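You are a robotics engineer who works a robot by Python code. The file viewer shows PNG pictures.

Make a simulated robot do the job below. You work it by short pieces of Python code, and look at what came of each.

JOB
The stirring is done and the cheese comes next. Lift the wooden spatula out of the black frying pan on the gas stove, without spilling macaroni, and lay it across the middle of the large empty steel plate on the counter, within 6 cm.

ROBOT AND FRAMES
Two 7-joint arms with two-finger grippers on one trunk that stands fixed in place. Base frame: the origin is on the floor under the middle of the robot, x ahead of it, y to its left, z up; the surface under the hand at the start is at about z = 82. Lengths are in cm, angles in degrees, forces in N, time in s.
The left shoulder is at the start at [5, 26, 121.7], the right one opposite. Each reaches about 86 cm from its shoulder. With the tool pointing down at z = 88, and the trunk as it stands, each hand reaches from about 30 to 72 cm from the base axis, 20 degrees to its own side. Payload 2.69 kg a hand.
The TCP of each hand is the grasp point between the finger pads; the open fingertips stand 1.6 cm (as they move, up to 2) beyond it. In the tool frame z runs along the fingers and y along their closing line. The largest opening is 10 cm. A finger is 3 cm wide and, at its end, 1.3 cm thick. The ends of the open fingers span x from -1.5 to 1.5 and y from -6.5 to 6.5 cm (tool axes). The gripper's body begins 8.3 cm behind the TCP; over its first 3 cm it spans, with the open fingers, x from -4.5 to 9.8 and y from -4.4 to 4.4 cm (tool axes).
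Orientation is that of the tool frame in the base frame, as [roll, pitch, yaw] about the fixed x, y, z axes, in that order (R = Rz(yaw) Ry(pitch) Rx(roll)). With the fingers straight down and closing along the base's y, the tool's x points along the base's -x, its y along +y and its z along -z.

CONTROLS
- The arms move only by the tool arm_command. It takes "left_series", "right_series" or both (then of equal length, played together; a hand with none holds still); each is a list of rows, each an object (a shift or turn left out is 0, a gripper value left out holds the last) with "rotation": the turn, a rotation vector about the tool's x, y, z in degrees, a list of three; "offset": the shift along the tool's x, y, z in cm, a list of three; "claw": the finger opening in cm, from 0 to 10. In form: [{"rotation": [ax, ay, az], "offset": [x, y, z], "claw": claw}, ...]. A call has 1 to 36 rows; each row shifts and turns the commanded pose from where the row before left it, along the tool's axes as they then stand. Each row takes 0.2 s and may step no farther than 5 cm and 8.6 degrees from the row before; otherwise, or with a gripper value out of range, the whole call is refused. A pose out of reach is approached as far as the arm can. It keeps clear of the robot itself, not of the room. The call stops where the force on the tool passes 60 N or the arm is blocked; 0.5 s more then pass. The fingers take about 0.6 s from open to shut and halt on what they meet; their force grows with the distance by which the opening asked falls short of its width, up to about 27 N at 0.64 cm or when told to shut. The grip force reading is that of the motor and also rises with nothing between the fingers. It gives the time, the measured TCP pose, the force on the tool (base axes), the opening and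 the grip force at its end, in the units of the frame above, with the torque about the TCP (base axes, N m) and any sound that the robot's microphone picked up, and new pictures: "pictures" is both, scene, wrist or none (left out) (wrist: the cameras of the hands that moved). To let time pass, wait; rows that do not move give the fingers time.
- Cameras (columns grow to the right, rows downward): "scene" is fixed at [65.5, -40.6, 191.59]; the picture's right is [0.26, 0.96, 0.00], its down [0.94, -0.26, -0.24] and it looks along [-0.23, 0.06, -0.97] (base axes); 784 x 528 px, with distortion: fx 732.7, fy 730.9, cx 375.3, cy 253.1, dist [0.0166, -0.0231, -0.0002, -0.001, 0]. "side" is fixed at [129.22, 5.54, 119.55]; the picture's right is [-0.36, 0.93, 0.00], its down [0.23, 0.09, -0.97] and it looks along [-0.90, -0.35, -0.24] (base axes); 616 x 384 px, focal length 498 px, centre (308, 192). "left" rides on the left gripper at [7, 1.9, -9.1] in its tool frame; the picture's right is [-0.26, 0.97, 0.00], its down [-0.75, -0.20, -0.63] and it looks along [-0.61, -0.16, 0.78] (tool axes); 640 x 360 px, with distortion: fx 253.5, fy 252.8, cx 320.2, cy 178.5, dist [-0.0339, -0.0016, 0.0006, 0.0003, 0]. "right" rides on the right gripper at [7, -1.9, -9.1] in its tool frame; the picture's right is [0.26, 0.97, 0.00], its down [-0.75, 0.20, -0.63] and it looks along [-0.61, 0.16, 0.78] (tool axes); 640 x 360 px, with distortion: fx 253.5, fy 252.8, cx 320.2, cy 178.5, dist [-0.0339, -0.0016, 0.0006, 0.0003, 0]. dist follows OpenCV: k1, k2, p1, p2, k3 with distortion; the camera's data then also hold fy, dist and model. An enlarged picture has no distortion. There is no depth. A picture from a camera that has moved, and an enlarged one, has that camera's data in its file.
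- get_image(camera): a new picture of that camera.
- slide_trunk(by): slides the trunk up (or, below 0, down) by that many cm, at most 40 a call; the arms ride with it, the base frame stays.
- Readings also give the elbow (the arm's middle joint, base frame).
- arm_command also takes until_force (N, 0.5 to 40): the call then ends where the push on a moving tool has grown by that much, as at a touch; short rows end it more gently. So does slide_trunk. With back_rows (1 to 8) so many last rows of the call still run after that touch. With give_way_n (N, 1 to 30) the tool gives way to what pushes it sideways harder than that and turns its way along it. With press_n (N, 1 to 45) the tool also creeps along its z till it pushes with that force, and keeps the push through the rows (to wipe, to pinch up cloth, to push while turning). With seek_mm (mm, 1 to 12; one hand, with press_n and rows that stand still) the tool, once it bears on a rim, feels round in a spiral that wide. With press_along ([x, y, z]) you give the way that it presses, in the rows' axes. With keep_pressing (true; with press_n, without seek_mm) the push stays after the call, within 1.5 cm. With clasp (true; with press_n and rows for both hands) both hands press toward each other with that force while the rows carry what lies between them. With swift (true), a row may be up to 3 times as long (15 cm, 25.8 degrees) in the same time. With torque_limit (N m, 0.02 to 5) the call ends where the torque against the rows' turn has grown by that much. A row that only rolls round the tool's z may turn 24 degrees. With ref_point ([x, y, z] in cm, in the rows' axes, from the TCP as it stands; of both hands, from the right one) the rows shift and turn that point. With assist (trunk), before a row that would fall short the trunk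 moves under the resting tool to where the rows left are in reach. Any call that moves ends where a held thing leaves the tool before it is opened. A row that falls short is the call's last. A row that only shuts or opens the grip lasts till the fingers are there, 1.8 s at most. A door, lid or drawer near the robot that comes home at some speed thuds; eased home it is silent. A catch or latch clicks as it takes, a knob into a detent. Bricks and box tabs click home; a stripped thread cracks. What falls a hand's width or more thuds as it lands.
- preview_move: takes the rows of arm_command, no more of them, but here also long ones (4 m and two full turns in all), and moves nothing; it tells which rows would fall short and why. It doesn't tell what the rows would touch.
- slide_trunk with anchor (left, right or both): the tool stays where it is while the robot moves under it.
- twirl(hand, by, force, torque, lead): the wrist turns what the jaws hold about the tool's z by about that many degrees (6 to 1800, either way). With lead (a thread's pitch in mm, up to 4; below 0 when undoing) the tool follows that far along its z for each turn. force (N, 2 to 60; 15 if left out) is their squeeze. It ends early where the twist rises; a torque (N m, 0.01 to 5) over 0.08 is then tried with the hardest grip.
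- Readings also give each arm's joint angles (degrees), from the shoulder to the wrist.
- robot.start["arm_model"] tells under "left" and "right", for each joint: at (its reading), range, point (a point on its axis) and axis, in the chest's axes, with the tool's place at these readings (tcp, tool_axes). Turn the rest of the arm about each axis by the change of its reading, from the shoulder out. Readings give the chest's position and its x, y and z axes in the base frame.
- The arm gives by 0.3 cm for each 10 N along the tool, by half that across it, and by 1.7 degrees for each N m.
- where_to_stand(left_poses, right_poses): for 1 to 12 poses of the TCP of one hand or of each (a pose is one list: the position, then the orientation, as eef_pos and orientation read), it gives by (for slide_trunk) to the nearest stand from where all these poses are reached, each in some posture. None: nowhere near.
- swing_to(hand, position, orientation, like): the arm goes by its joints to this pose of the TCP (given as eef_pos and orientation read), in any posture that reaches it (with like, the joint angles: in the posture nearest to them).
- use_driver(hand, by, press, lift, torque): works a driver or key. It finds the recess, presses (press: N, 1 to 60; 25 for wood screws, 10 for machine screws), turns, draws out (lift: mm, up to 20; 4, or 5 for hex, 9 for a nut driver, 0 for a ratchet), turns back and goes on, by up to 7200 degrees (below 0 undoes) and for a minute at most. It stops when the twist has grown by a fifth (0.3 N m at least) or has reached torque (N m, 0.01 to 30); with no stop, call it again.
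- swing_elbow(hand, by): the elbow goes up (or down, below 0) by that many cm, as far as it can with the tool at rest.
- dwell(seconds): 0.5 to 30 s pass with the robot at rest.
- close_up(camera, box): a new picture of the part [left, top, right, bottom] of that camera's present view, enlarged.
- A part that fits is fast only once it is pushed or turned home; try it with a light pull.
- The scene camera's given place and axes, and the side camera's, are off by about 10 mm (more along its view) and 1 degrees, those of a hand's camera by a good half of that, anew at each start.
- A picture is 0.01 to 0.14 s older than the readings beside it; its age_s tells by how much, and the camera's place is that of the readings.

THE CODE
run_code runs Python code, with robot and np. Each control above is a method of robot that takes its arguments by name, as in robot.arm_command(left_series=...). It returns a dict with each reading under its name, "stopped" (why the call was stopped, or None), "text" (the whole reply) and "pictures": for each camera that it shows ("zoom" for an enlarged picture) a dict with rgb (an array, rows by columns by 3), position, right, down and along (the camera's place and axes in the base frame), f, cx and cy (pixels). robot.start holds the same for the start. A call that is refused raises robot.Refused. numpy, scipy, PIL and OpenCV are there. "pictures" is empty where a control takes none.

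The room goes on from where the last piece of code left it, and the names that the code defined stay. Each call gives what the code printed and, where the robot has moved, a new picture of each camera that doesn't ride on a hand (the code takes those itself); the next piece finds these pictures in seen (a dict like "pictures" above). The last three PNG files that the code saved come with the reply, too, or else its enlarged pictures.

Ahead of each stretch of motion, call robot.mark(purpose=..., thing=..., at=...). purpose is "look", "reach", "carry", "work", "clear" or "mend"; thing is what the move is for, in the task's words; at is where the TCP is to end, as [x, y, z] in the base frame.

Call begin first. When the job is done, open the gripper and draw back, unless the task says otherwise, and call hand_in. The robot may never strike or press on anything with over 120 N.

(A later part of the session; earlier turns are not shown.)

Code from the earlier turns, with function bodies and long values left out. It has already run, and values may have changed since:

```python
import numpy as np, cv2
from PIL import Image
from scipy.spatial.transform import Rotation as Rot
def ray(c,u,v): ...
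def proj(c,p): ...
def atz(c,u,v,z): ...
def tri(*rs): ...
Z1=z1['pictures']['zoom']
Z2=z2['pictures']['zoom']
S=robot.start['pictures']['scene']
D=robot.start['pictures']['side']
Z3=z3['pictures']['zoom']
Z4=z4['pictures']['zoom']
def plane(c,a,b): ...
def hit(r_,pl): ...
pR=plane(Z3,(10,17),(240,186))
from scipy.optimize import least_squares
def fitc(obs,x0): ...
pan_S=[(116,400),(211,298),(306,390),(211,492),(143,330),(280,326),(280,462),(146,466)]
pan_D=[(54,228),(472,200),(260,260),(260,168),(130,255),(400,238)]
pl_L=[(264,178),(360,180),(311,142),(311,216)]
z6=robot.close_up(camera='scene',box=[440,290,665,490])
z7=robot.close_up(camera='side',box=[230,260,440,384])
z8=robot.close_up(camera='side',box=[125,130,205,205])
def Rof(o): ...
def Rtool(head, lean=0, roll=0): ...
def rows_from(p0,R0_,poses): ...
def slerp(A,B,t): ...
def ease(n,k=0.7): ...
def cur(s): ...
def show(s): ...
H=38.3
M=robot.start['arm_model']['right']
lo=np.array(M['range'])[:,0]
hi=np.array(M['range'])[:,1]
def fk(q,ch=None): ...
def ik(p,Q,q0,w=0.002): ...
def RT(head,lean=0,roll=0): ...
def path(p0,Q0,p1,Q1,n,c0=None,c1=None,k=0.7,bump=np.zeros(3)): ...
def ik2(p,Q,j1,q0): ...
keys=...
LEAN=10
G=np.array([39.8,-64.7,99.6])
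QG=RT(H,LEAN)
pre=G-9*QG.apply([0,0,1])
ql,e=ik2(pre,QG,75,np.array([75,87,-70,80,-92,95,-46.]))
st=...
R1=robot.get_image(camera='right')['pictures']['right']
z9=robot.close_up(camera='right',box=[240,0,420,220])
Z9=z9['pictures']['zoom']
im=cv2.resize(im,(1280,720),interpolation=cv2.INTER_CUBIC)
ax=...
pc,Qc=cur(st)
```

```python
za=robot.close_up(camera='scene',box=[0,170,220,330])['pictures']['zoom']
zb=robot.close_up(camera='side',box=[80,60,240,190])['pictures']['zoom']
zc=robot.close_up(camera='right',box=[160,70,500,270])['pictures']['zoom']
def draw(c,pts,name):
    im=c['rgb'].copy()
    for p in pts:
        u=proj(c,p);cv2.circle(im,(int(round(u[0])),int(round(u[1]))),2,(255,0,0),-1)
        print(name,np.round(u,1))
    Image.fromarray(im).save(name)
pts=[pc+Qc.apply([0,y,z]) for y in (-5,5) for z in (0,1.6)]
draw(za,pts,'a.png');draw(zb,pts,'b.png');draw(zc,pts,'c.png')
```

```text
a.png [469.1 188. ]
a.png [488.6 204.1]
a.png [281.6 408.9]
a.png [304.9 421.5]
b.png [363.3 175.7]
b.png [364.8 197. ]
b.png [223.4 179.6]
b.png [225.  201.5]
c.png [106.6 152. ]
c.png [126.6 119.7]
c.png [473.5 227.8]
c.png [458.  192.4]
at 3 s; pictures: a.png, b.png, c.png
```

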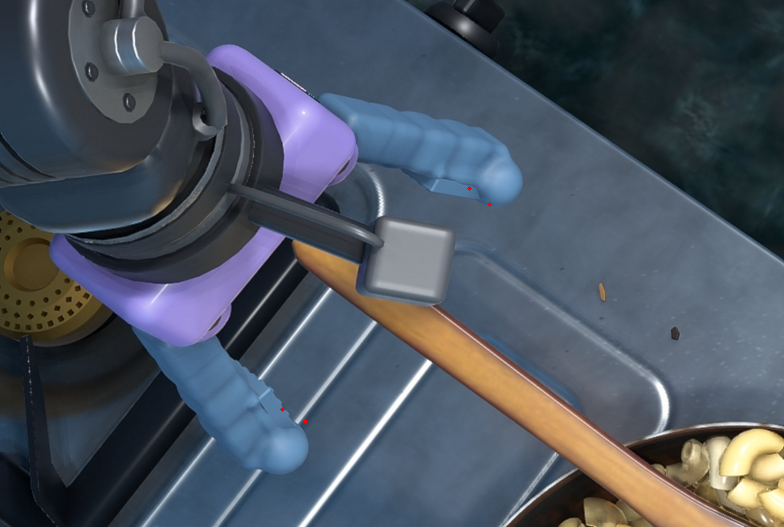

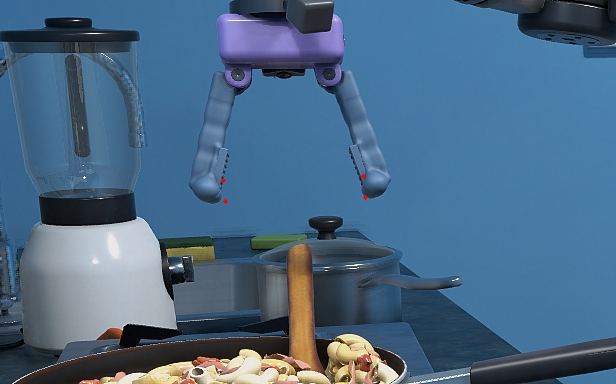

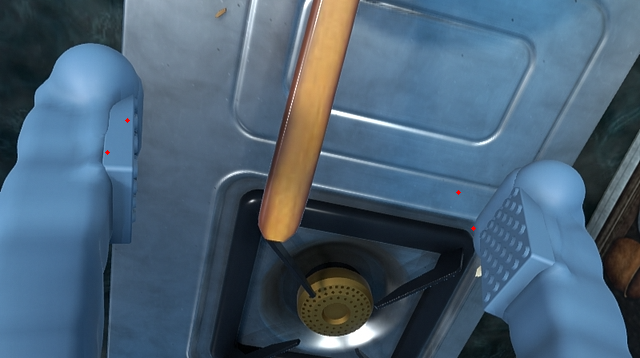

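```python
nrm=np.array([-np.sin(np.radians(H)),np.cos(np.radians(H)),0])
G2=np.array([39.9,-64.6,99.45])+0.1*nrm
pc,Qc=cur(st)
P=path(pc,Qc,G2,QG,7,10,4.2,k=0.8)
P=[(p,Q,c) for (p,Q,_),c in zip(P,[8,6.2,4.8,4.2,4.2,4.2,4.2])]
rows=rows_from(pc,Qc,P)
print(robot.preview_move(right_series=rows)['text'])
robot.mark(purpose='reach',thing='wooden spatula',at=[float(v) for v in G2])
st=robot.arm_command(right_series=rows,pictures='wrist');show(st)
R2=st['pictures']['right']
Image.fromarray(R2['rgb']).resize((1280,720),Image.LANCZOS).save('a.png')
zb=robot.close_up(camera='side',box=[105,110,215,200])['pictures']['zoom'];Image.fromarray(zb['rgb']).save('b.png')
za=robot.close_up(camera='scene',box=[40,210,290,380])['pictures']['zoom'];Image.fromarray(za['rgb']).save('c.png')
```

```text
every row is in reach
stopped None
time 4.8
right_eef_pos [39.96, -64.57, 99.5]
right_orientation [-180.0, -10.0, 38.2]
right_ft_force [0.5, -0.5, 0.0]
right_moment [-0.01, 0.0, 0.0]
right_width 4.22
right_finger_force 0.1
right_joint angles [51.4, 91.9, -55.7, 81.3, -80.6, 79.3, -49.4]
right_elbow [6.58, -59.24, 121.91]
at 5 s; pictures: scene, side, a.png, b.png, c.png
```

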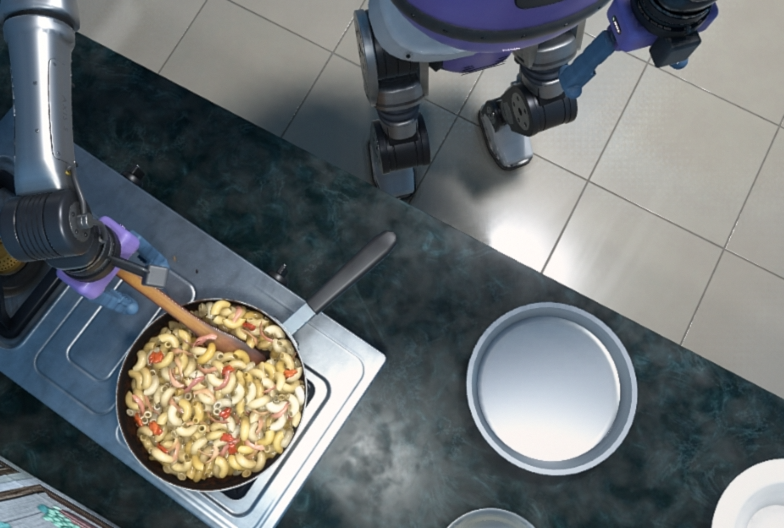

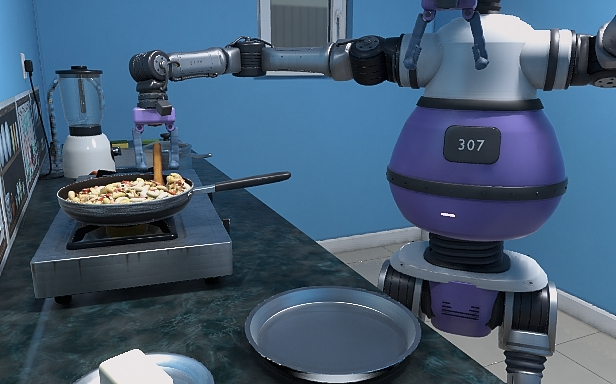

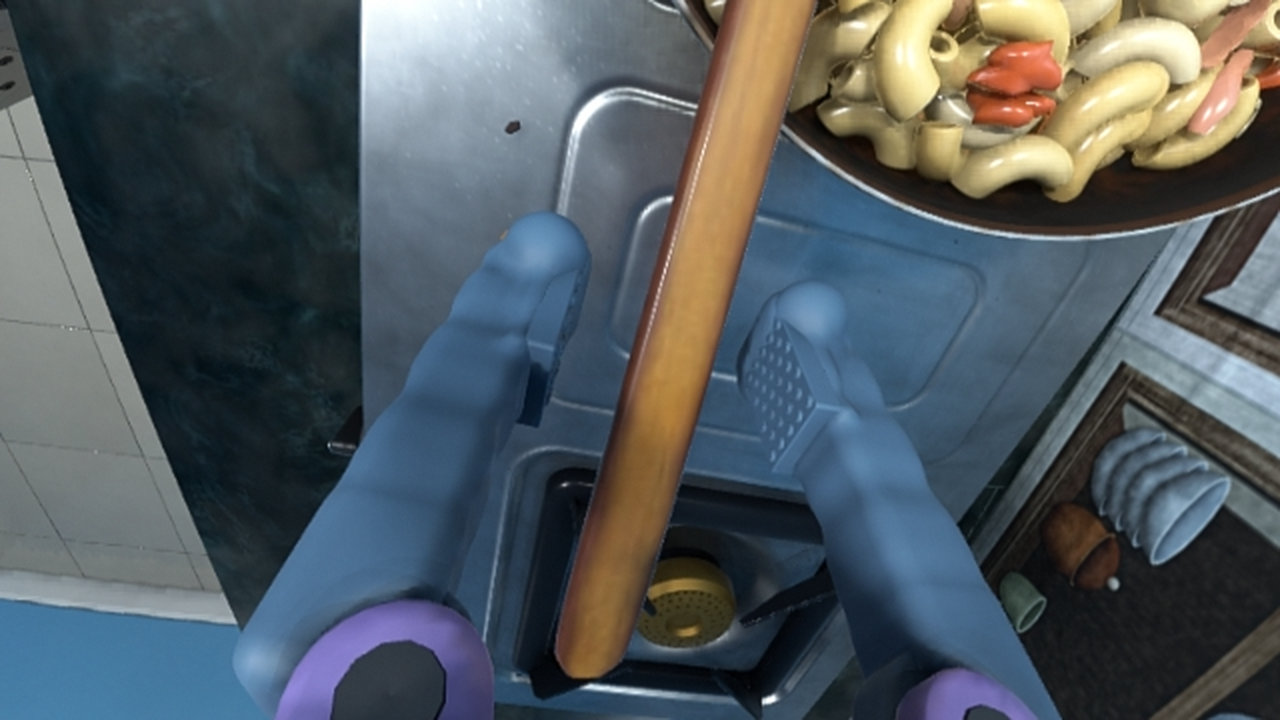

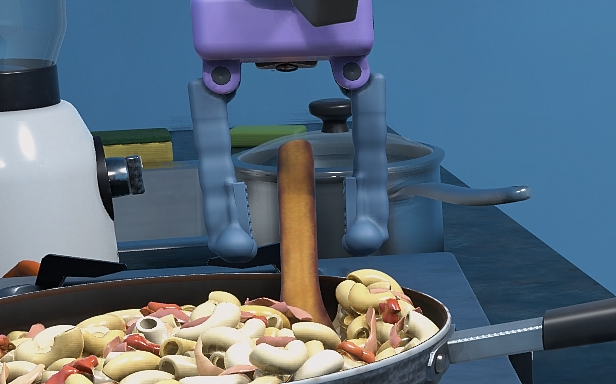

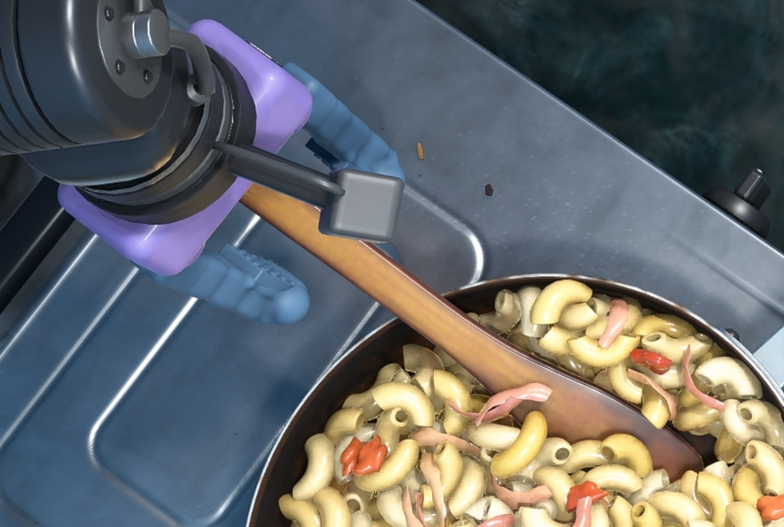

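```python
pc,Qc=cur(st)
e,_=tri(ray(R1,306,204.5),ray(R2,294,338));print('end',e,_,Qc.inv().apply(e-pc))
e2,_=tri(ray(R1,440,13),ray(R2,506,42));print('red',e2,_)
e3,_=tri(ray(R1,277,34.5),ray(R2,256.5,63.5));print('crumb',e3,_)
e4,_=tri(ray(R1,339,246),ray(R2,341,311));print('burner',e4,_)
# handle edges from both hand views
pl1L=plane(R1,(296,195),(343,3));pl1R=plane(R1,(319,195),(367,20))
pl2L=plane(R2,(279,322),(361,3));pl2R=plane(R2,(313,322),(400,30))
# width vs. distance
def width(c,a,b,pl):
    return hit(ray(c,*a),pl),hit(ray(c,*b),pl)
for dz in [-1,-0.5,0,0.5,1]:
    nn=np.cross(ax,nrm);pl=(G2+[0,0,dz],nn)
    a1=hit(ray(R1,321,95),pl);b1=hit(ray(R1,345,100),pl)
    a2=hit(ray(R2,318,170),pl);b2=hit(ray(R2,358,180),pl)
    print(dz,round((a1-b1)@nrm,2),round((a2-b2)@nrm,2),((a1+b1)/2-G2)@np.c_[ax,nrm],((a2+b2)/2-G2)@np.c_[ax,nrm])
print(proj(zb,pc),proj(zb,[33.6,-69.7,102.4]),proj(zb,[44.2,-61.3,97.9]))
```

```text
end [ 34.22 -69.72 102.35] [0.15, 0.15] [-7.08  0.49 -4.15]
red [ 51.18 -65.8   95.4 ] [0.06, 0.06]
crumb [ 39.4  -58.76  90.73] [0.15, 0.15]
burner [ 28.16 -85.    90.83] [0.16, 0.16]
-1 1.93 2.13 [ 0.35 -1.12] [ 0.38 -0.96]
-0.5 1.88 2.04 [ 0.29 -1.05] [ 0.46 -0.85]
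0 1.84 1.96 [ 0.23 -0.99] [ 0.54 -0.74]
0.5 1.79 1.88 [ 0.17 -0.92] [ 0.62 -0.63]
1 1.75 1.8 [ 0.11 -0.85] [ 0.7  -0.51]
[301.38 219.21] [293.66 141.58] [304.1  269.77]
at 5 s; pictures: none, as the robot has not moved
```

```python
robot.mark(purpose='reach',thing='wooden spatula',at=[float(v) for v in pc])
st=robot.arm_command(right_series=[{'claw':2.4},{'claw':0}],pictures='wrist');show(st);print(st['text'][-300:])
R3=st['pictures']['right']
Image.fromarray(R3['rgb']).resize((1280,720),Image.LANCZOS).save('a.png')
zb=robot.close_up(camera='side',box=[105,110,215,200])['pictures']['zoom'];Image.fromarray(zb['rgb']).save('b.png')
za=robot.close_up(camera='scene',box=[90,240,320,395])['pictures']['zoom'];Image.fromarray(za['rgb']).save('c.png')
```

```text
stopped None
time 6.0
right_eef_pos [39.94, -64.6, 99.49]
right_orientation [-180.0, -10.0, 38.4]
right_ft_force [0.0, -0.8, -0.2]
right_moment [0.0, 0.04, 0.03]
right_width 0.01
right_finger_force 22.3
right_joint angles [51.4, 91.9, -55.7, 81.2, -80.5, 79.4, -49.8]
right_elbow [6.58, -59.24, 121.91]
angles: [51.4, 91.9, -55.7, 81.2, -80.5, 79.4, -49.8]
right_elbow: [6.58, -59.24, 121.91]
right joints allow a turn about the tool's z of: [220.0, -120.0]
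trunk travel left (down, up): [-27.2, 5.0]
chest position: [-0.05, -0.08, 121.42]
chest axes: [[1.0, 0.0, 0.0], [0.0, 1.0, 0.0], [0.0, 0.0, 1.0]]
at 8 s; pictures: scene, side, a.png, b.png, c.png
```

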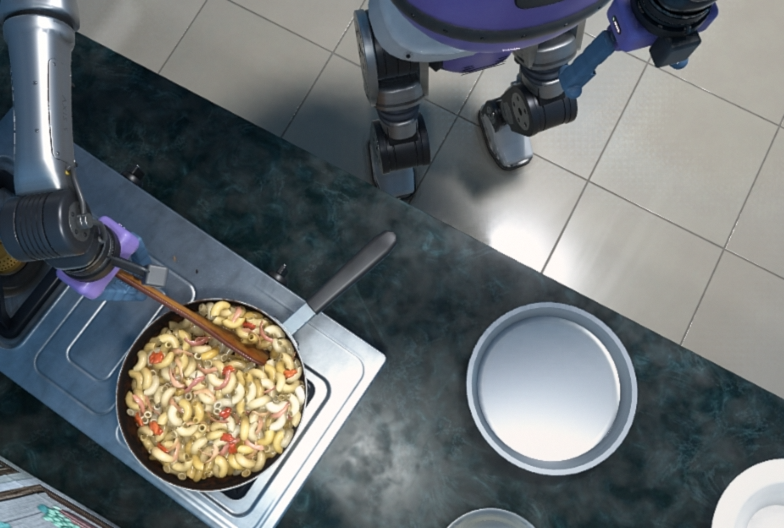

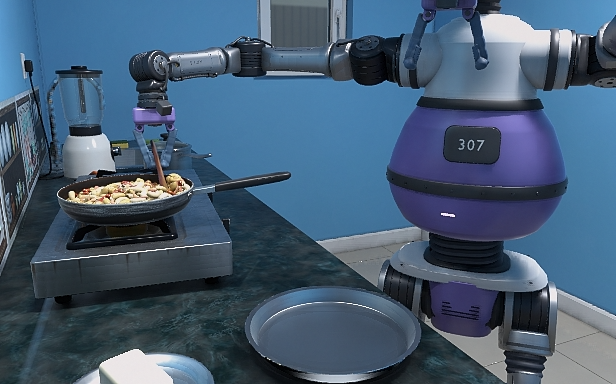

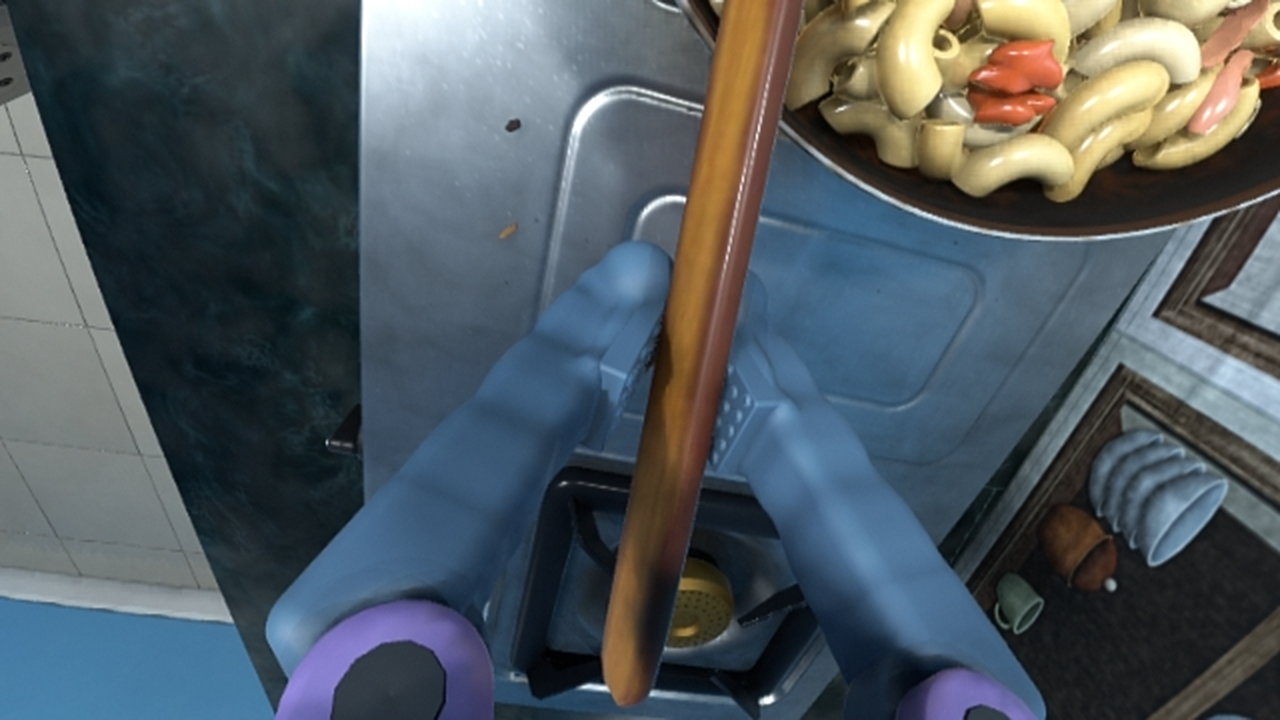

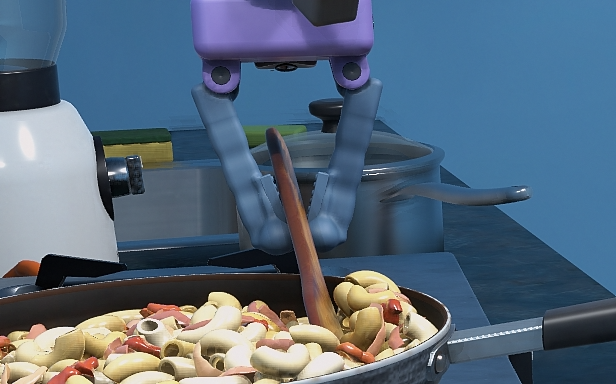

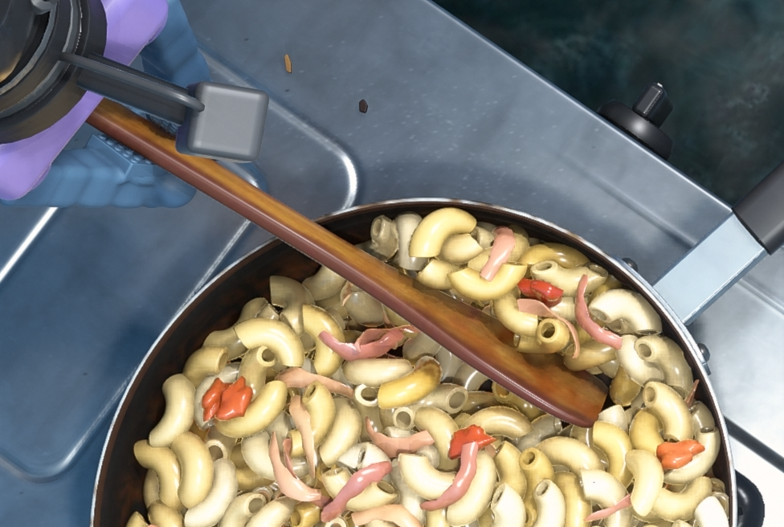

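```python
zb=robot.close_up(camera='side',box=[128,135,192,195])['pictures']['zoom'];Image.fromarray(zb['rgb']).save('a.png')
zc=robot.close_up(camera='right',box=[270,100,420,250])['pictures']['zoom'];Image.fromarray(zc['rgb']).save('b.png')
g=robot.close_up(camera='left',box=[0,140,170,260]);zl=g['pictures']['zoom'];Image.fromarray(zl['rgb']).save('c.png')
print(g['text'])
```

```text
2.76 times; it has an f, cx and cy of its own
at 12 s; pictures: a.png, b.png, c.png
```

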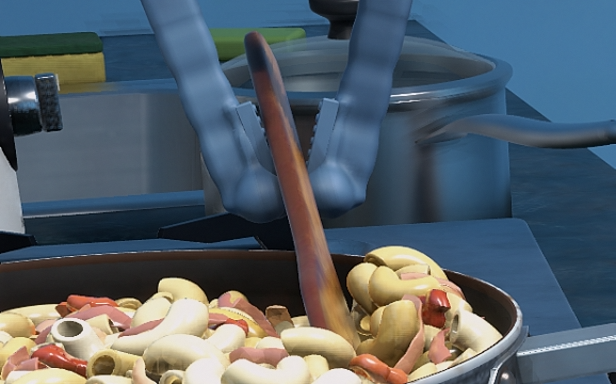

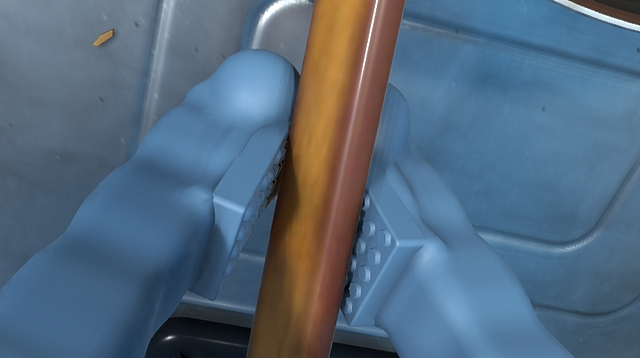

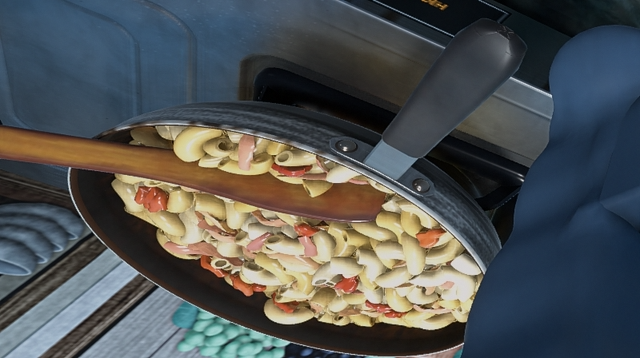

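```python
pc,Qc=cur(st)
T=pc+np.array([0,0,2.2])-0.9*nrm
rows=rows_from(pc,Qc,path(pc,Qc,T,Qc,6,k=0.7))
robot.mark(purpose='carry',thing='wooden spatula',at=[float(v) for v in T])
st=robot.arm_command(right_series=rows,pictures='wrist');show(st)
def views(sb=[105,100,225,200],cb=[90,240,320,395]):
    global zb,za,RW
    RW=robot.get_image(camera='right')['pictures']['right']
    Image.fromarray(RW['rgb']).resize((1280,720),Image.LANCZOS).save('a.png')
    zb=robot.close_up(camera='side',box=sb)['pictures']['zoom'];Image.fromarray(zb['rgb']).save('b.png')
    za=robot.close_up(camera='scene',box=cb)['pictures']['zoom'];Image.fromarray(za['rgb']).save('c.png')
views()
```

```text
stopped None
time 14.3
right_eef_pos [40.4, -65.26, 101.7]
right_orientation [-180.0, -10.1, 38.4]
right_ft_force [0.3, 0.1, 0.0]
right_moment [0.0, 0.03, 0.03]
right_width 0.01
right_finger_force 21.7
right_joint angles [53.4, 90.6, -53.0, 78.9, -82.0, 84.0, -50.4]
right_elbow [6.49, -58.9, 121.44]
at 17 s; pictures: scene, side, a.png, b.png, c.png
```

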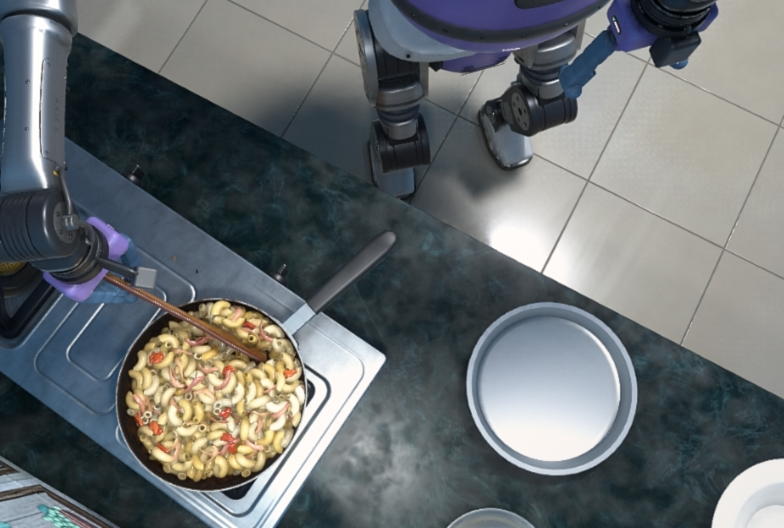

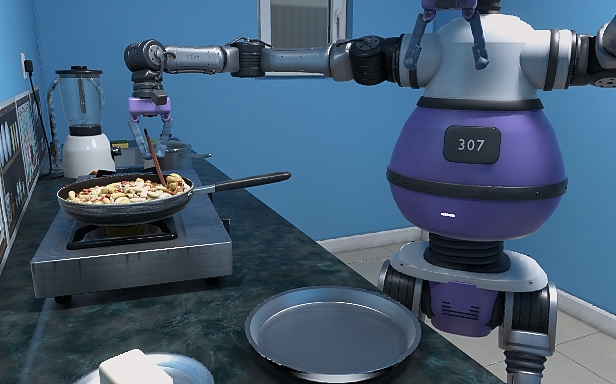

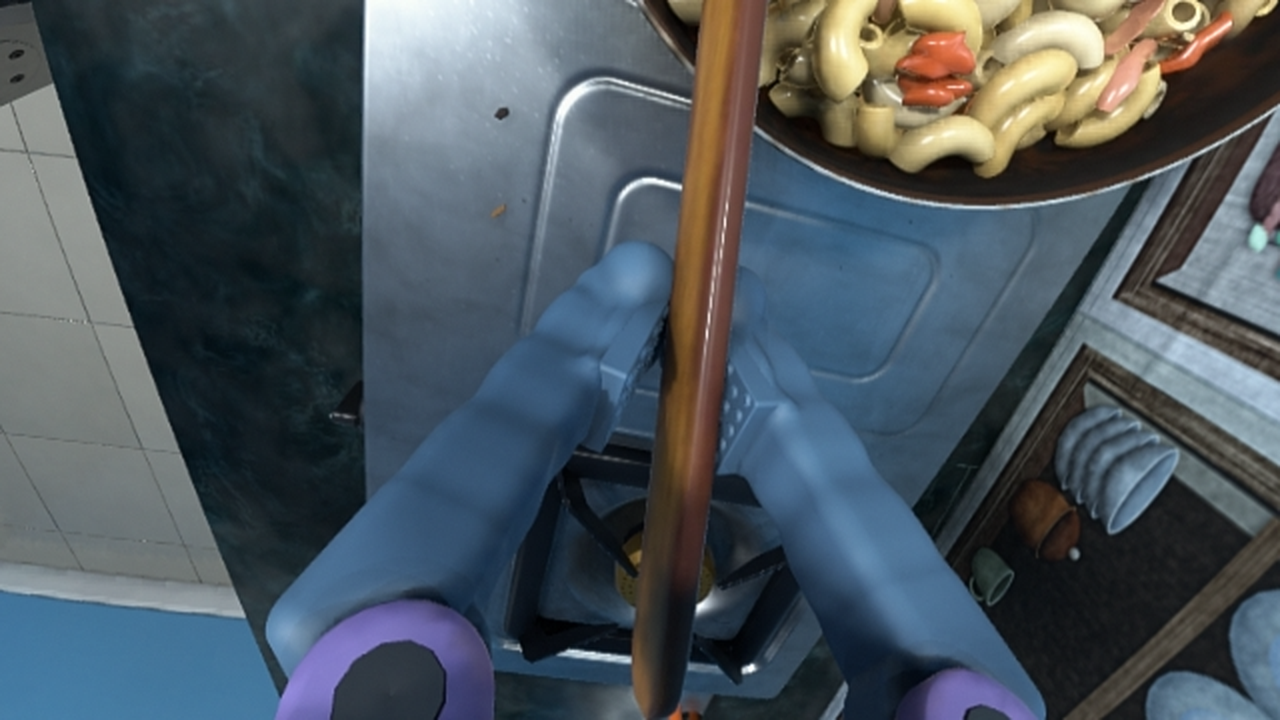

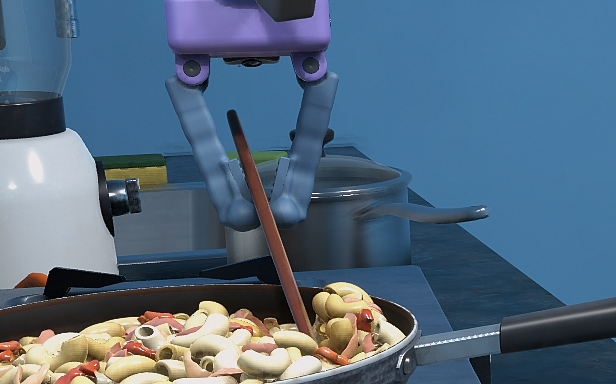

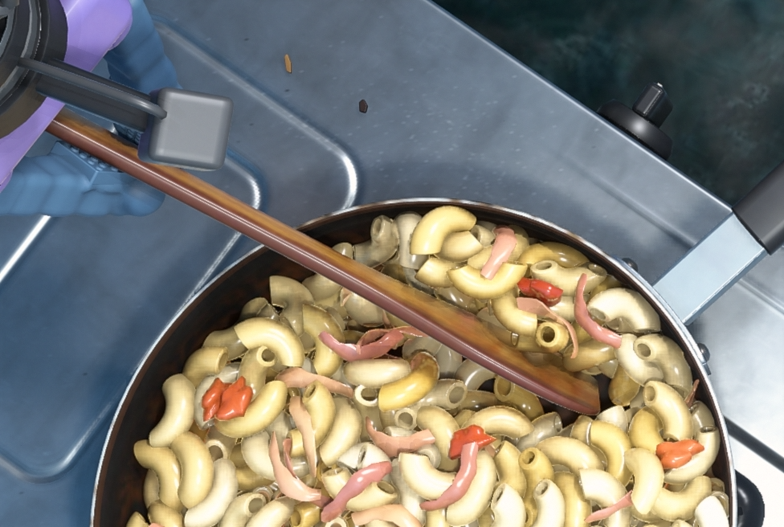

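```python
pc,Qc=cur(st)
zs=robot.close_up(camera='side',box=[120,124,200,188])['pictures']['zoom'];Image.fromarray(zs['rgb']).save('a.png')
zl2=robot.close_up(camera='left',box=[0,150,130,240])['pictures']['zoom'];Image.fromarray(zl2['rgb']).save('b.png')
zr=robot.close_up(camera='right',box=[230,200,430,360])['pictures']['zoom'];Image.fromarray(zr['rgb']).save('c.png')
for z in [-1,0,1,2]: print(z,proj(zs,pc+Qc.apply([0,0,z])))
print('end top',tri(ray(zb,231,111),ray(RW,329,360)))
```

```text
-1 [269.07 138.46]
0 [271.12 165.84]
1 [273.17 193.18]
2 [275.21 220.48]
end top (array([ 36.61, -70.44, 106.16]), [0.17, 0.17])
at 21 s; pictures: a.png, b.png, c.png
```

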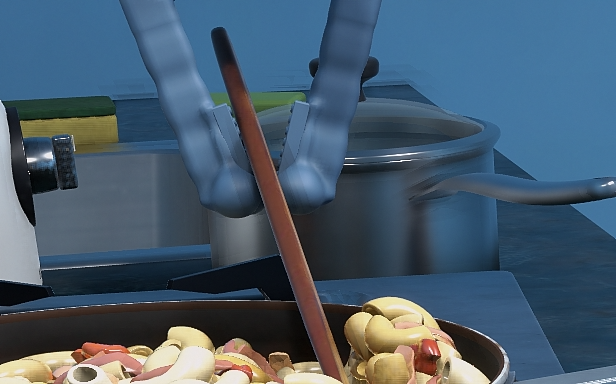

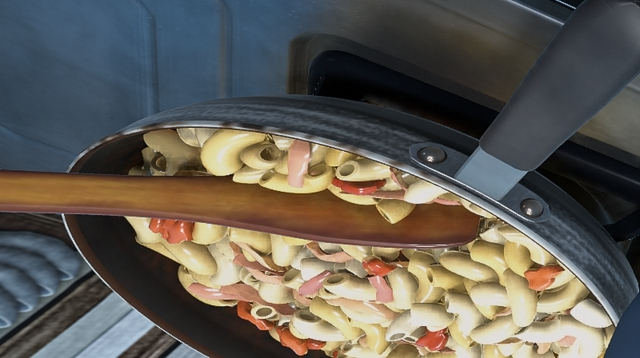

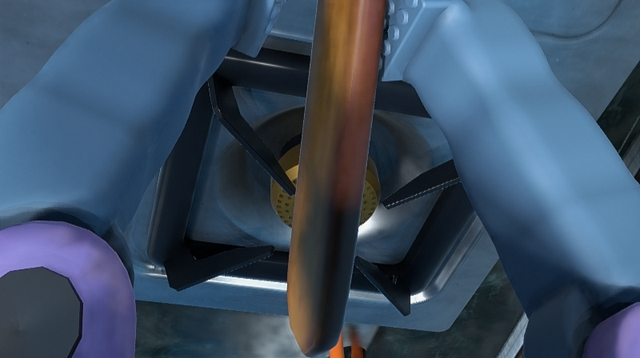

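```python
pc,Qc=cur(st)
H2=43.5
T=np.array([40.1,-64.6,99.6]);QT=RT(H2,-8,10)
P=path(pc,Qc,T,QT,7,k=0.7)
P=[(p,Q,c) for (p,Q,_),c in zip(P,[None]*5+[0.6,1.3])]
rows=rows_from(pc,Qc,P)
print(robot.preview_move(right_series=rows)['text'])
robot.mark(purpose='mend',thing='wooden spatula',at=[float(v) for v in T])
st=robot.arm_command(right_series=rows);show(st)
views(sb=[115,120,205,195])
```

```text
every row is in reach
stopped None
time 25.9
right_eef_pos [40.11, -64.55, 99.72]
right_orientation [-169.9, 8.1, 43.2]
right_ft_force [-0.6, -0.5, 0.5]
right_moment [-0.03, 0.0, -0.03]
right_width 1.29
right_finger_force 0.2
right_joint angles [59.2, 76.5, -53.0, 69.0, -99.2, 106.9, -52.8]
right_elbow [13.47, -57.91, 117.8]
at 27 s; pictures: scene, side, a.png, b.png, c.png
```

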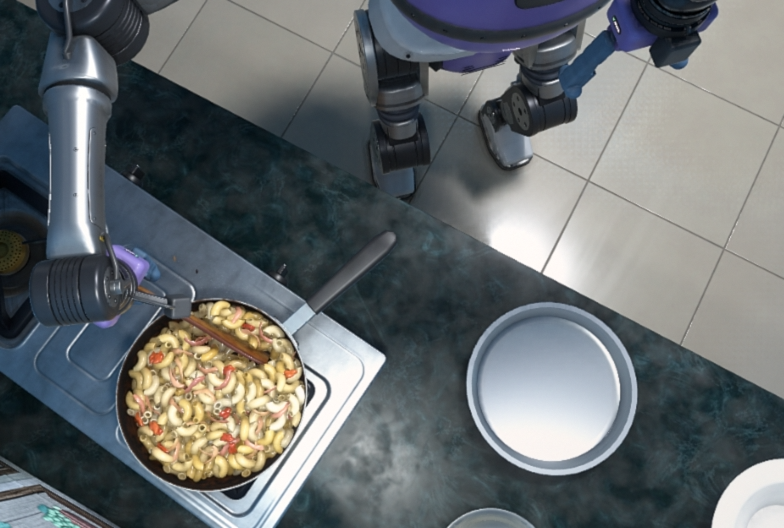

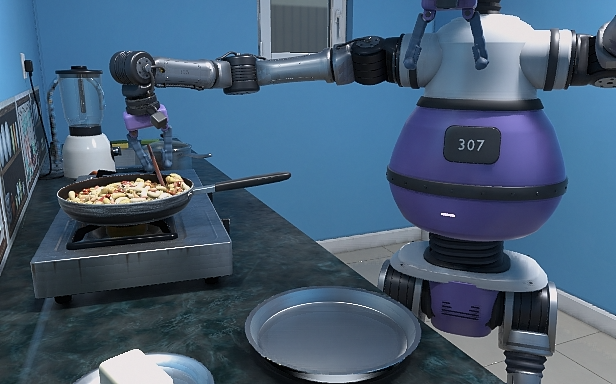

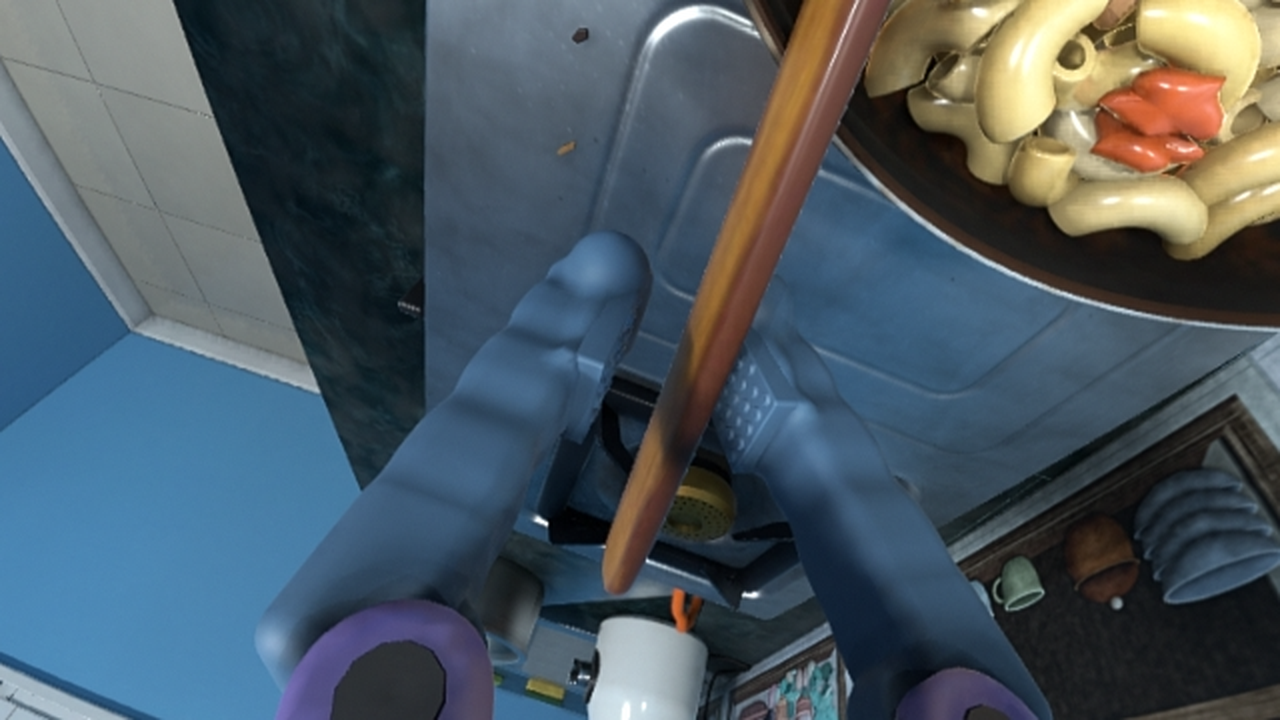

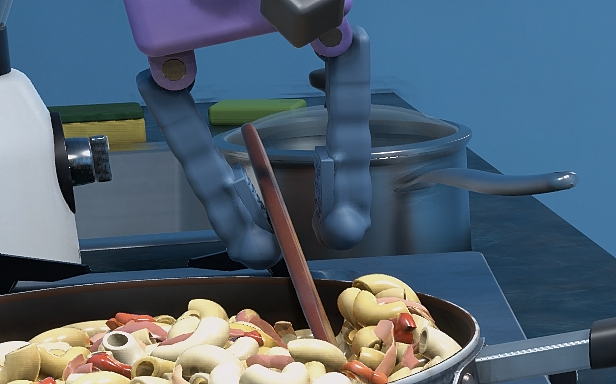

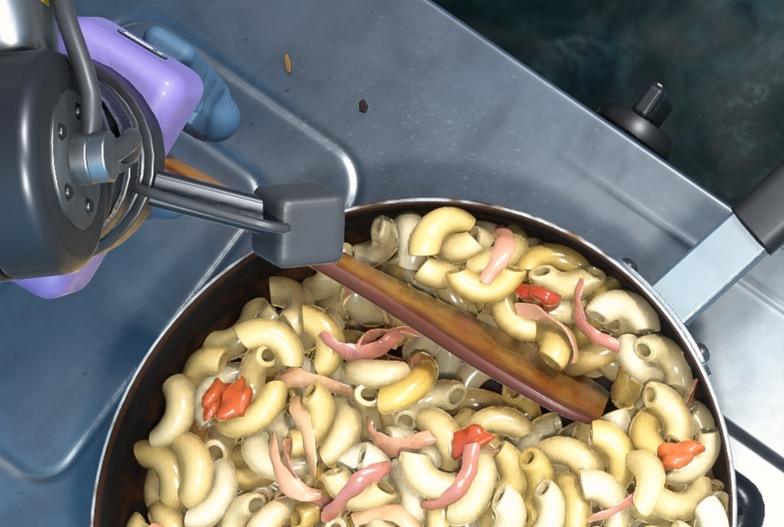

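```python
pc,Qc=cur(st)
def fixw(c,Q,dy=None):
    c=dict(c);c['position']=np.array(c['position'])+Q.apply([0,-0.6,0]);return c
RWc=fixw(RW,Qc)
print('tcp in wrist',proj(RW,pc)*2,proj(RWc,pc)*2,proj(RWc,pc+Qc.apply([0,0,0.9]))*2)
for c in (RW,RWc):
    e,_=tri(ray(zb,247,124),ray(c,307,296));print('end top',e,_,Qc.inv().apply(e-pc))
zl2=robot.close_up(camera='left',box=[0,150,130,240])['pictures']['zoom'];Image.fromarray(zl2['rgb']).save('b.png')
zr=robot.close_up(camera='right',box=[260,80,440,310])['pictures']['zoom'];Image.fromarray(zr['rgb']).save('c.png')
zs=robot.close_up(camera='side',box=[130,138,190,188])['pictures']['zoom'];Image.fromarray(zs['rgb']).save('a.png')
for z in [-1,0,1,2]: print(z,proj(zs,pc+Qc.apply([0,0,z])))
# pan rim from the hand views
rimR=[(376,5),(420,72),(470,120),(540,152),(600,162)]
Q1=QG
obs=[(RWc,rimR),(fixw(R2,Q1),[(340,3),(395,66),(450,104),(530,119),(590,113)]),(fixw(R1,Q1),[(367,24),(410,53),(460,62),(530,47),(590,5)]),(Z2,pan_D),(S,pan_S)]
print(fitc(obs,[55.5,-59.3,97.5,12]))
```

```text
tcp in wrist [639.38 351.45] [664.36 356.75] [663.05 333.79]
end top [ 36.23 -70.16 102.57] [0.11, 0.11] [-7.    1.08 -2.1 ]
end top [ 34.84 -71.1  102.21] [0.08, 0.08] [-8.59  0.92 -1.47]
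-1 [284.39 140.53]
0 [292.71 172.86]
1 [300.97 204.95]
2 [309.16 236.79]
(array([ 56.09, -59.07,  97.82,  11.82]), array([-0.19, -0.22, -0.08,  0.02,  0.04, -0.2 , -0.36, -0.3 , -0.28,
       -0.06, -0.39, -0.25, -0.12,  0.32,  0.52,  0.37,  0.09,  0.37,
        0.  ,  0.17,  0.29,  0.33,  0.84, -0.2 , -0.44,  0.84,  0.24,
       -0.17, -0.4 ]))
at 27 s; pictures: b.png, c.png, a.png
```

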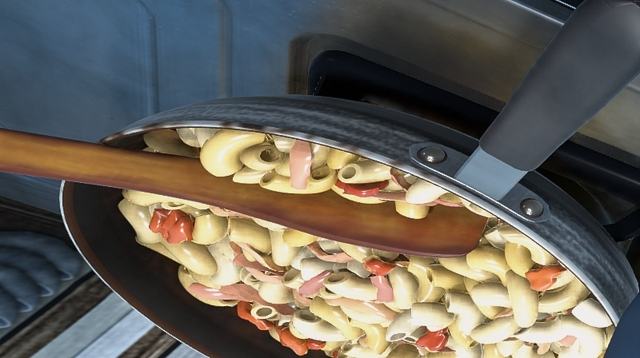

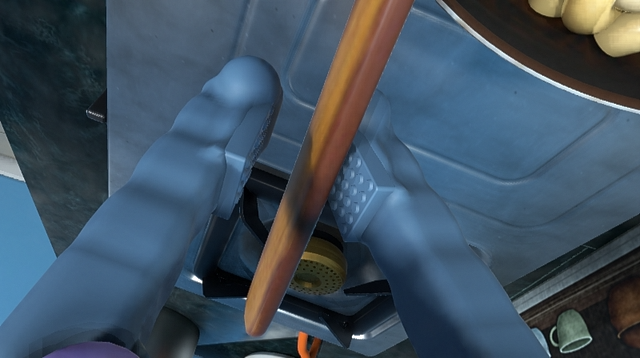

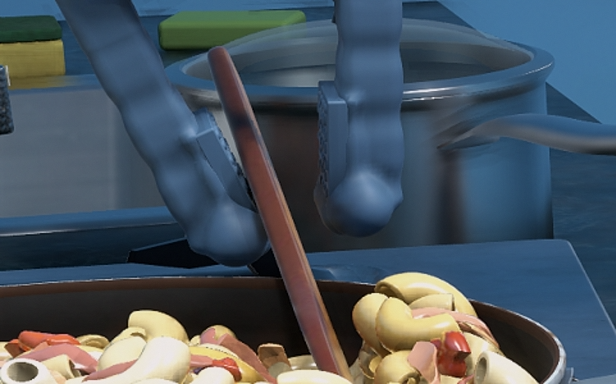

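```python
zl3=robot.close_up(camera='left',box=[0,90,180,230])['pictures']['zoom'];Image.fromarray(zl3['rgb']).save('a.png')
zd=robot.close_up(camera='side',box=[150,150,300,240])['pictures']['zoom'];Image.fromarray(zd['rgb']).save('b.png')
ze=robot.close_up(camera='scene',box=[180,215,410,390])['pictures']['zoom'];Image.fromarray(ze['rgb']).save('c.png')
```

```text
at 27 s; pictures: a.png, b.png, c.png
```

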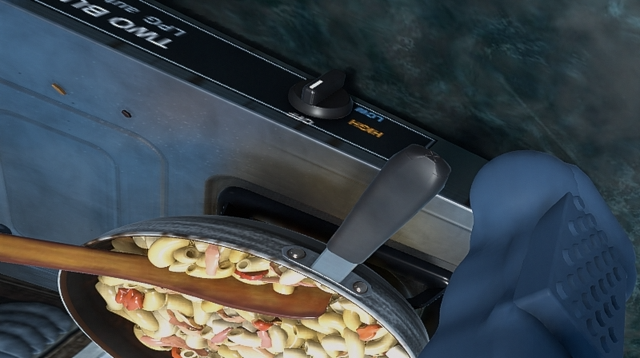

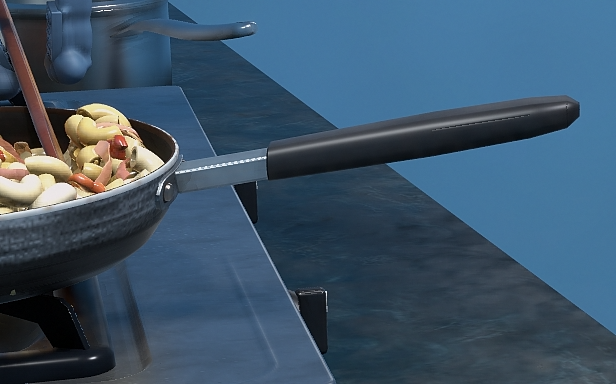

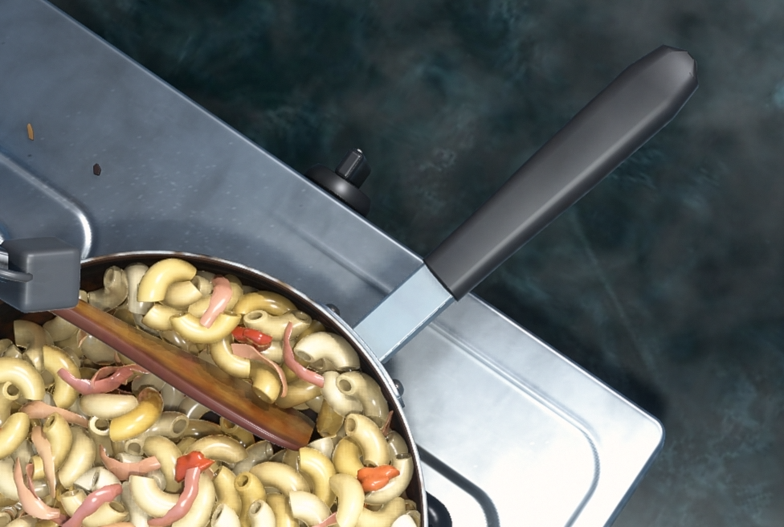

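```python
Z6=z6['pictures']['zoom'];Z7=z7['pictures']['zoom'];Z8=z8['pictures']['zoom']
def adj(c,x):
    B=np.array([c['right'],c['down'],c['along']]).T
    B2=B@Rot.from_rotvec(np.radians(x[3:6])).as_matrix()
    d=dict(c);d['position']=np.array(c['position'])+B@x[:3];d['right'],d['down'],d['along']=B2.T;return d
cams={'S':0,'D':1,'R':2,'L':3}
feat={
'crumb':[('S',Z1,409,187),('R',Z3,287,84),('R',R1,277,34.5),('R',R2,256.5,63.5),('R',RW,290,17.5),('L',zl3,127,114)],
'crumb2':[('S',Z1,350,154),('R',Z3,253,42),('R',R1,274.5,75),('R',R3,254,116),('R',RW,283,74),('L',zl3,58,89)],
'red1':[('S',Z1,302,412),('R',Z3,196,201),('R',R1,440,13),('R',R2,506,42),('R',RW,580,59),('D',Z2,265,192),('L',zl3,129,299)],
'rivet':[('S',ze,398,387),('D',zd,168,191),('L',zl3,360,288)],
'hend':[('S',ze,683,57),('D',zd,578,109),('L',zl3,432,157),('R',Z3,555,246)],
'knob':[('S',ze,359,152),('L',zl3,317,82),('D',zd,326,292)],
}
names=list(feat)
X0=[tri(*[ray(c,u,v) for _,c,u,v in feat[n]])[0] for n in names]
pre_p=np.array([38.5,-65.74,108.39]);pre_Q=Rof([-180,-10,38.2])
g_p=np.array([39.96,-64.57,99.5])
known=[('S',za if False else None,0,0,None)]
def dres(c,u,v,p,sig):
    o,d=ray(c,u,v);w=p-o;dist=np.linalg.norm(w);e=np.cross(d,w)
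    return e/np.hypot(sig,dist*0.0015)
def circ(c,pts,x):
    out=[]
    for uv in pts:
        p=atz(c,*uv,x[2]);dd=p[:2]-x[:2];n=dd/np.linalg.norm(dd);_,d=ray(c,*uv)
        m=np.cross([-n[1],n[0],0],d);m/=np.linalg.norm(m)
        out.append((np.linalg.norm(dd)-x[3])*abs(m[:2]@n)/0.15)
    return out
pl6=[(166,250),(380,32),(615,265),(395,489)]
pl7=[(43,215),(562,228),(290,95),(310,356)]
# fingertip mid points as seen
side_pre=dict(D);scene_pre=dict(S)
kn=[('D',D,160+(290.5-308)/2.954,125+(186-192)/2.954,pre_p+pre_Q.apply([0,0,0.6])),
    ('D',zs,293,211,pc+Qc.apply([0,0,0.95])),
    ('S',S,110+(388.5-392)/3.294,250+(313.5-263.5)/3.294,pre_p+pre_Q.apply([0,0,0.6])),
    ('R',RW,332,172,pc+Qc.apply([0,0,0.5]))]
def res(x):
    cp={k:x[6*i:6*i+6] for k,i in cams.items()};out=[]
    for k in cams:
        s=[0.7,0.7,1.2,.7,.7,.7] if k in 'SD' else [.4,.4,.5,.4,.4,.4]
        out+=list(cp[k]/s)
    for j,n in enumerate(names):
        p=x[32+3*j:35+3*j]
        for k,c,u,v in feat[n]: out+=list(dres(adj(c,cp[k]),u,v,p,0.1 if 'crumb' in n else 0.25))
    for k,c,u,v,p in kn: out+=list(dres(adj(c,cp[k]),u,v,p,0.3))
    pan=x[24:28];pl=x[28:32]
    for k,c,pts in [('R',RW,rimR),('R',R2,[(340,3),(395,66),(450,104),(530,119),(590,113)]),('D',Z2,pan_D),('S',S,pan_S)]: out+=circ(adj(c,cp[k]),pts,pan)
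    for k,c,pts in [('S',Z6,pl6),('D',Z7,pl7),('L',Z4,pl_L)]: out+=circ(adj(c,cp[k]),pts,pl)
    return np.array(out)
x0=np.r_[np.zeros(24),55.5,-59.3,97.5,12,66.3,-14.6,85,12.3,np.ravel(X0)]
sol=least_squares(res,x0,loss='soft_l1');x=sol.x
CP={k:x[6*i:6*i+6] for k,i in cams.items()}
print(CP,'pan',x[24:28],'plate',x[28:32],np.sqrt(np.mean(sol.fun**2)))
A=lambda k,c:adj(c,CP[k])
e,_=tri(ray(A('D',zb),247,124),ray(A('R',RW),307,296));print('end top',e,_,Qc.inv().apply(e-pc))
e,_=tri(ray(A('S',ze),308,446),ray(A('L',zl3),324,315));print('tip top',e,_,Qc.inv().apply(e-pc))
pS=plane(A('D',zs),(219,55),(335,370))
for uv in [(0,236),(0,259),(90,249),(90,273)]:
    e=hit(ray(A('L',zl3),*uv),pS);print(uv,e,Qc.inv().apply(e-pc))
```

```text
{'S': array([ 0.17, -0.12, -1.  , -0.56,  0.43,  0.86]), 'D': array([ 0.24, -0.6 , -0.25, -0.12,  0.06, -0.29]), 'R': array([-0.61,  0.22, -0.04,  0.01, -0.42, -0.86]), 'L': array([-0.01,  0.31,  1.2 , -0.17,  0.75, -0.26])} pan [ 56.18 -58.9   97.95  12.04] plate [ 67.9  -14.05  84.88  12.38] 0.598407230768721
end top [ 35.01 -70.79 102.53] [0.07, 0.07] [-8.31  0.75 -1.82]
tip top [ 54.55 -51.33  97.57] [0.03, 0.03] [19.68  0.14 -0.66]
(0, 236) [ 41.85 -63.44  99.08] [2.1  0.44 0.28]
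(0, 259) [ 42.85 -63.04 100.37] [ 2.91  0.57 -1.19]
(90, 249) [ 44.58 -60.69  98.14] [6.07 0.38 0.68]
(90, 273) [ 45.64 -60.28  99.56] [ 6.91  0.52 -0.93]
at 27 s; pictures: none, as the robot has not moved
```

```python
pc,Qc=cur(st)
T=pc+Qc.apply([1.8,0.3,-1.2])
rows=rows_from(pc,Qc,path(pc,Qc,T,Qc,4,k=0.8))+[{'offset':[0,0,0]},{'claw':0}]
robot.mark(purpose='mend',thing='wooden spatula',at=[float(v) for v in T])
st=robot.arm_command(right_series=rows);show(st)
views(sb=[115,120,205,195])
```

```text
stopped None
time 28.3
right_eef_pos [41.91, -63.53, 100.51]
right_orientation [-169.9, 8.0, 43.2]
right_ft_force [0.6, 0.1, -0.4]
right_moment [-0.02, 0.0, -0.05]
right_width 0.67
right_finger_force 26.3
right_joint angles [62.0, 73.2, -52.6, 67.0, -101.4, 109.3, -51.9]
right_elbow [15.05, -57.43, 116.95]
at 31 s; pictures: scene, side, a.png, b.png, c.png
```

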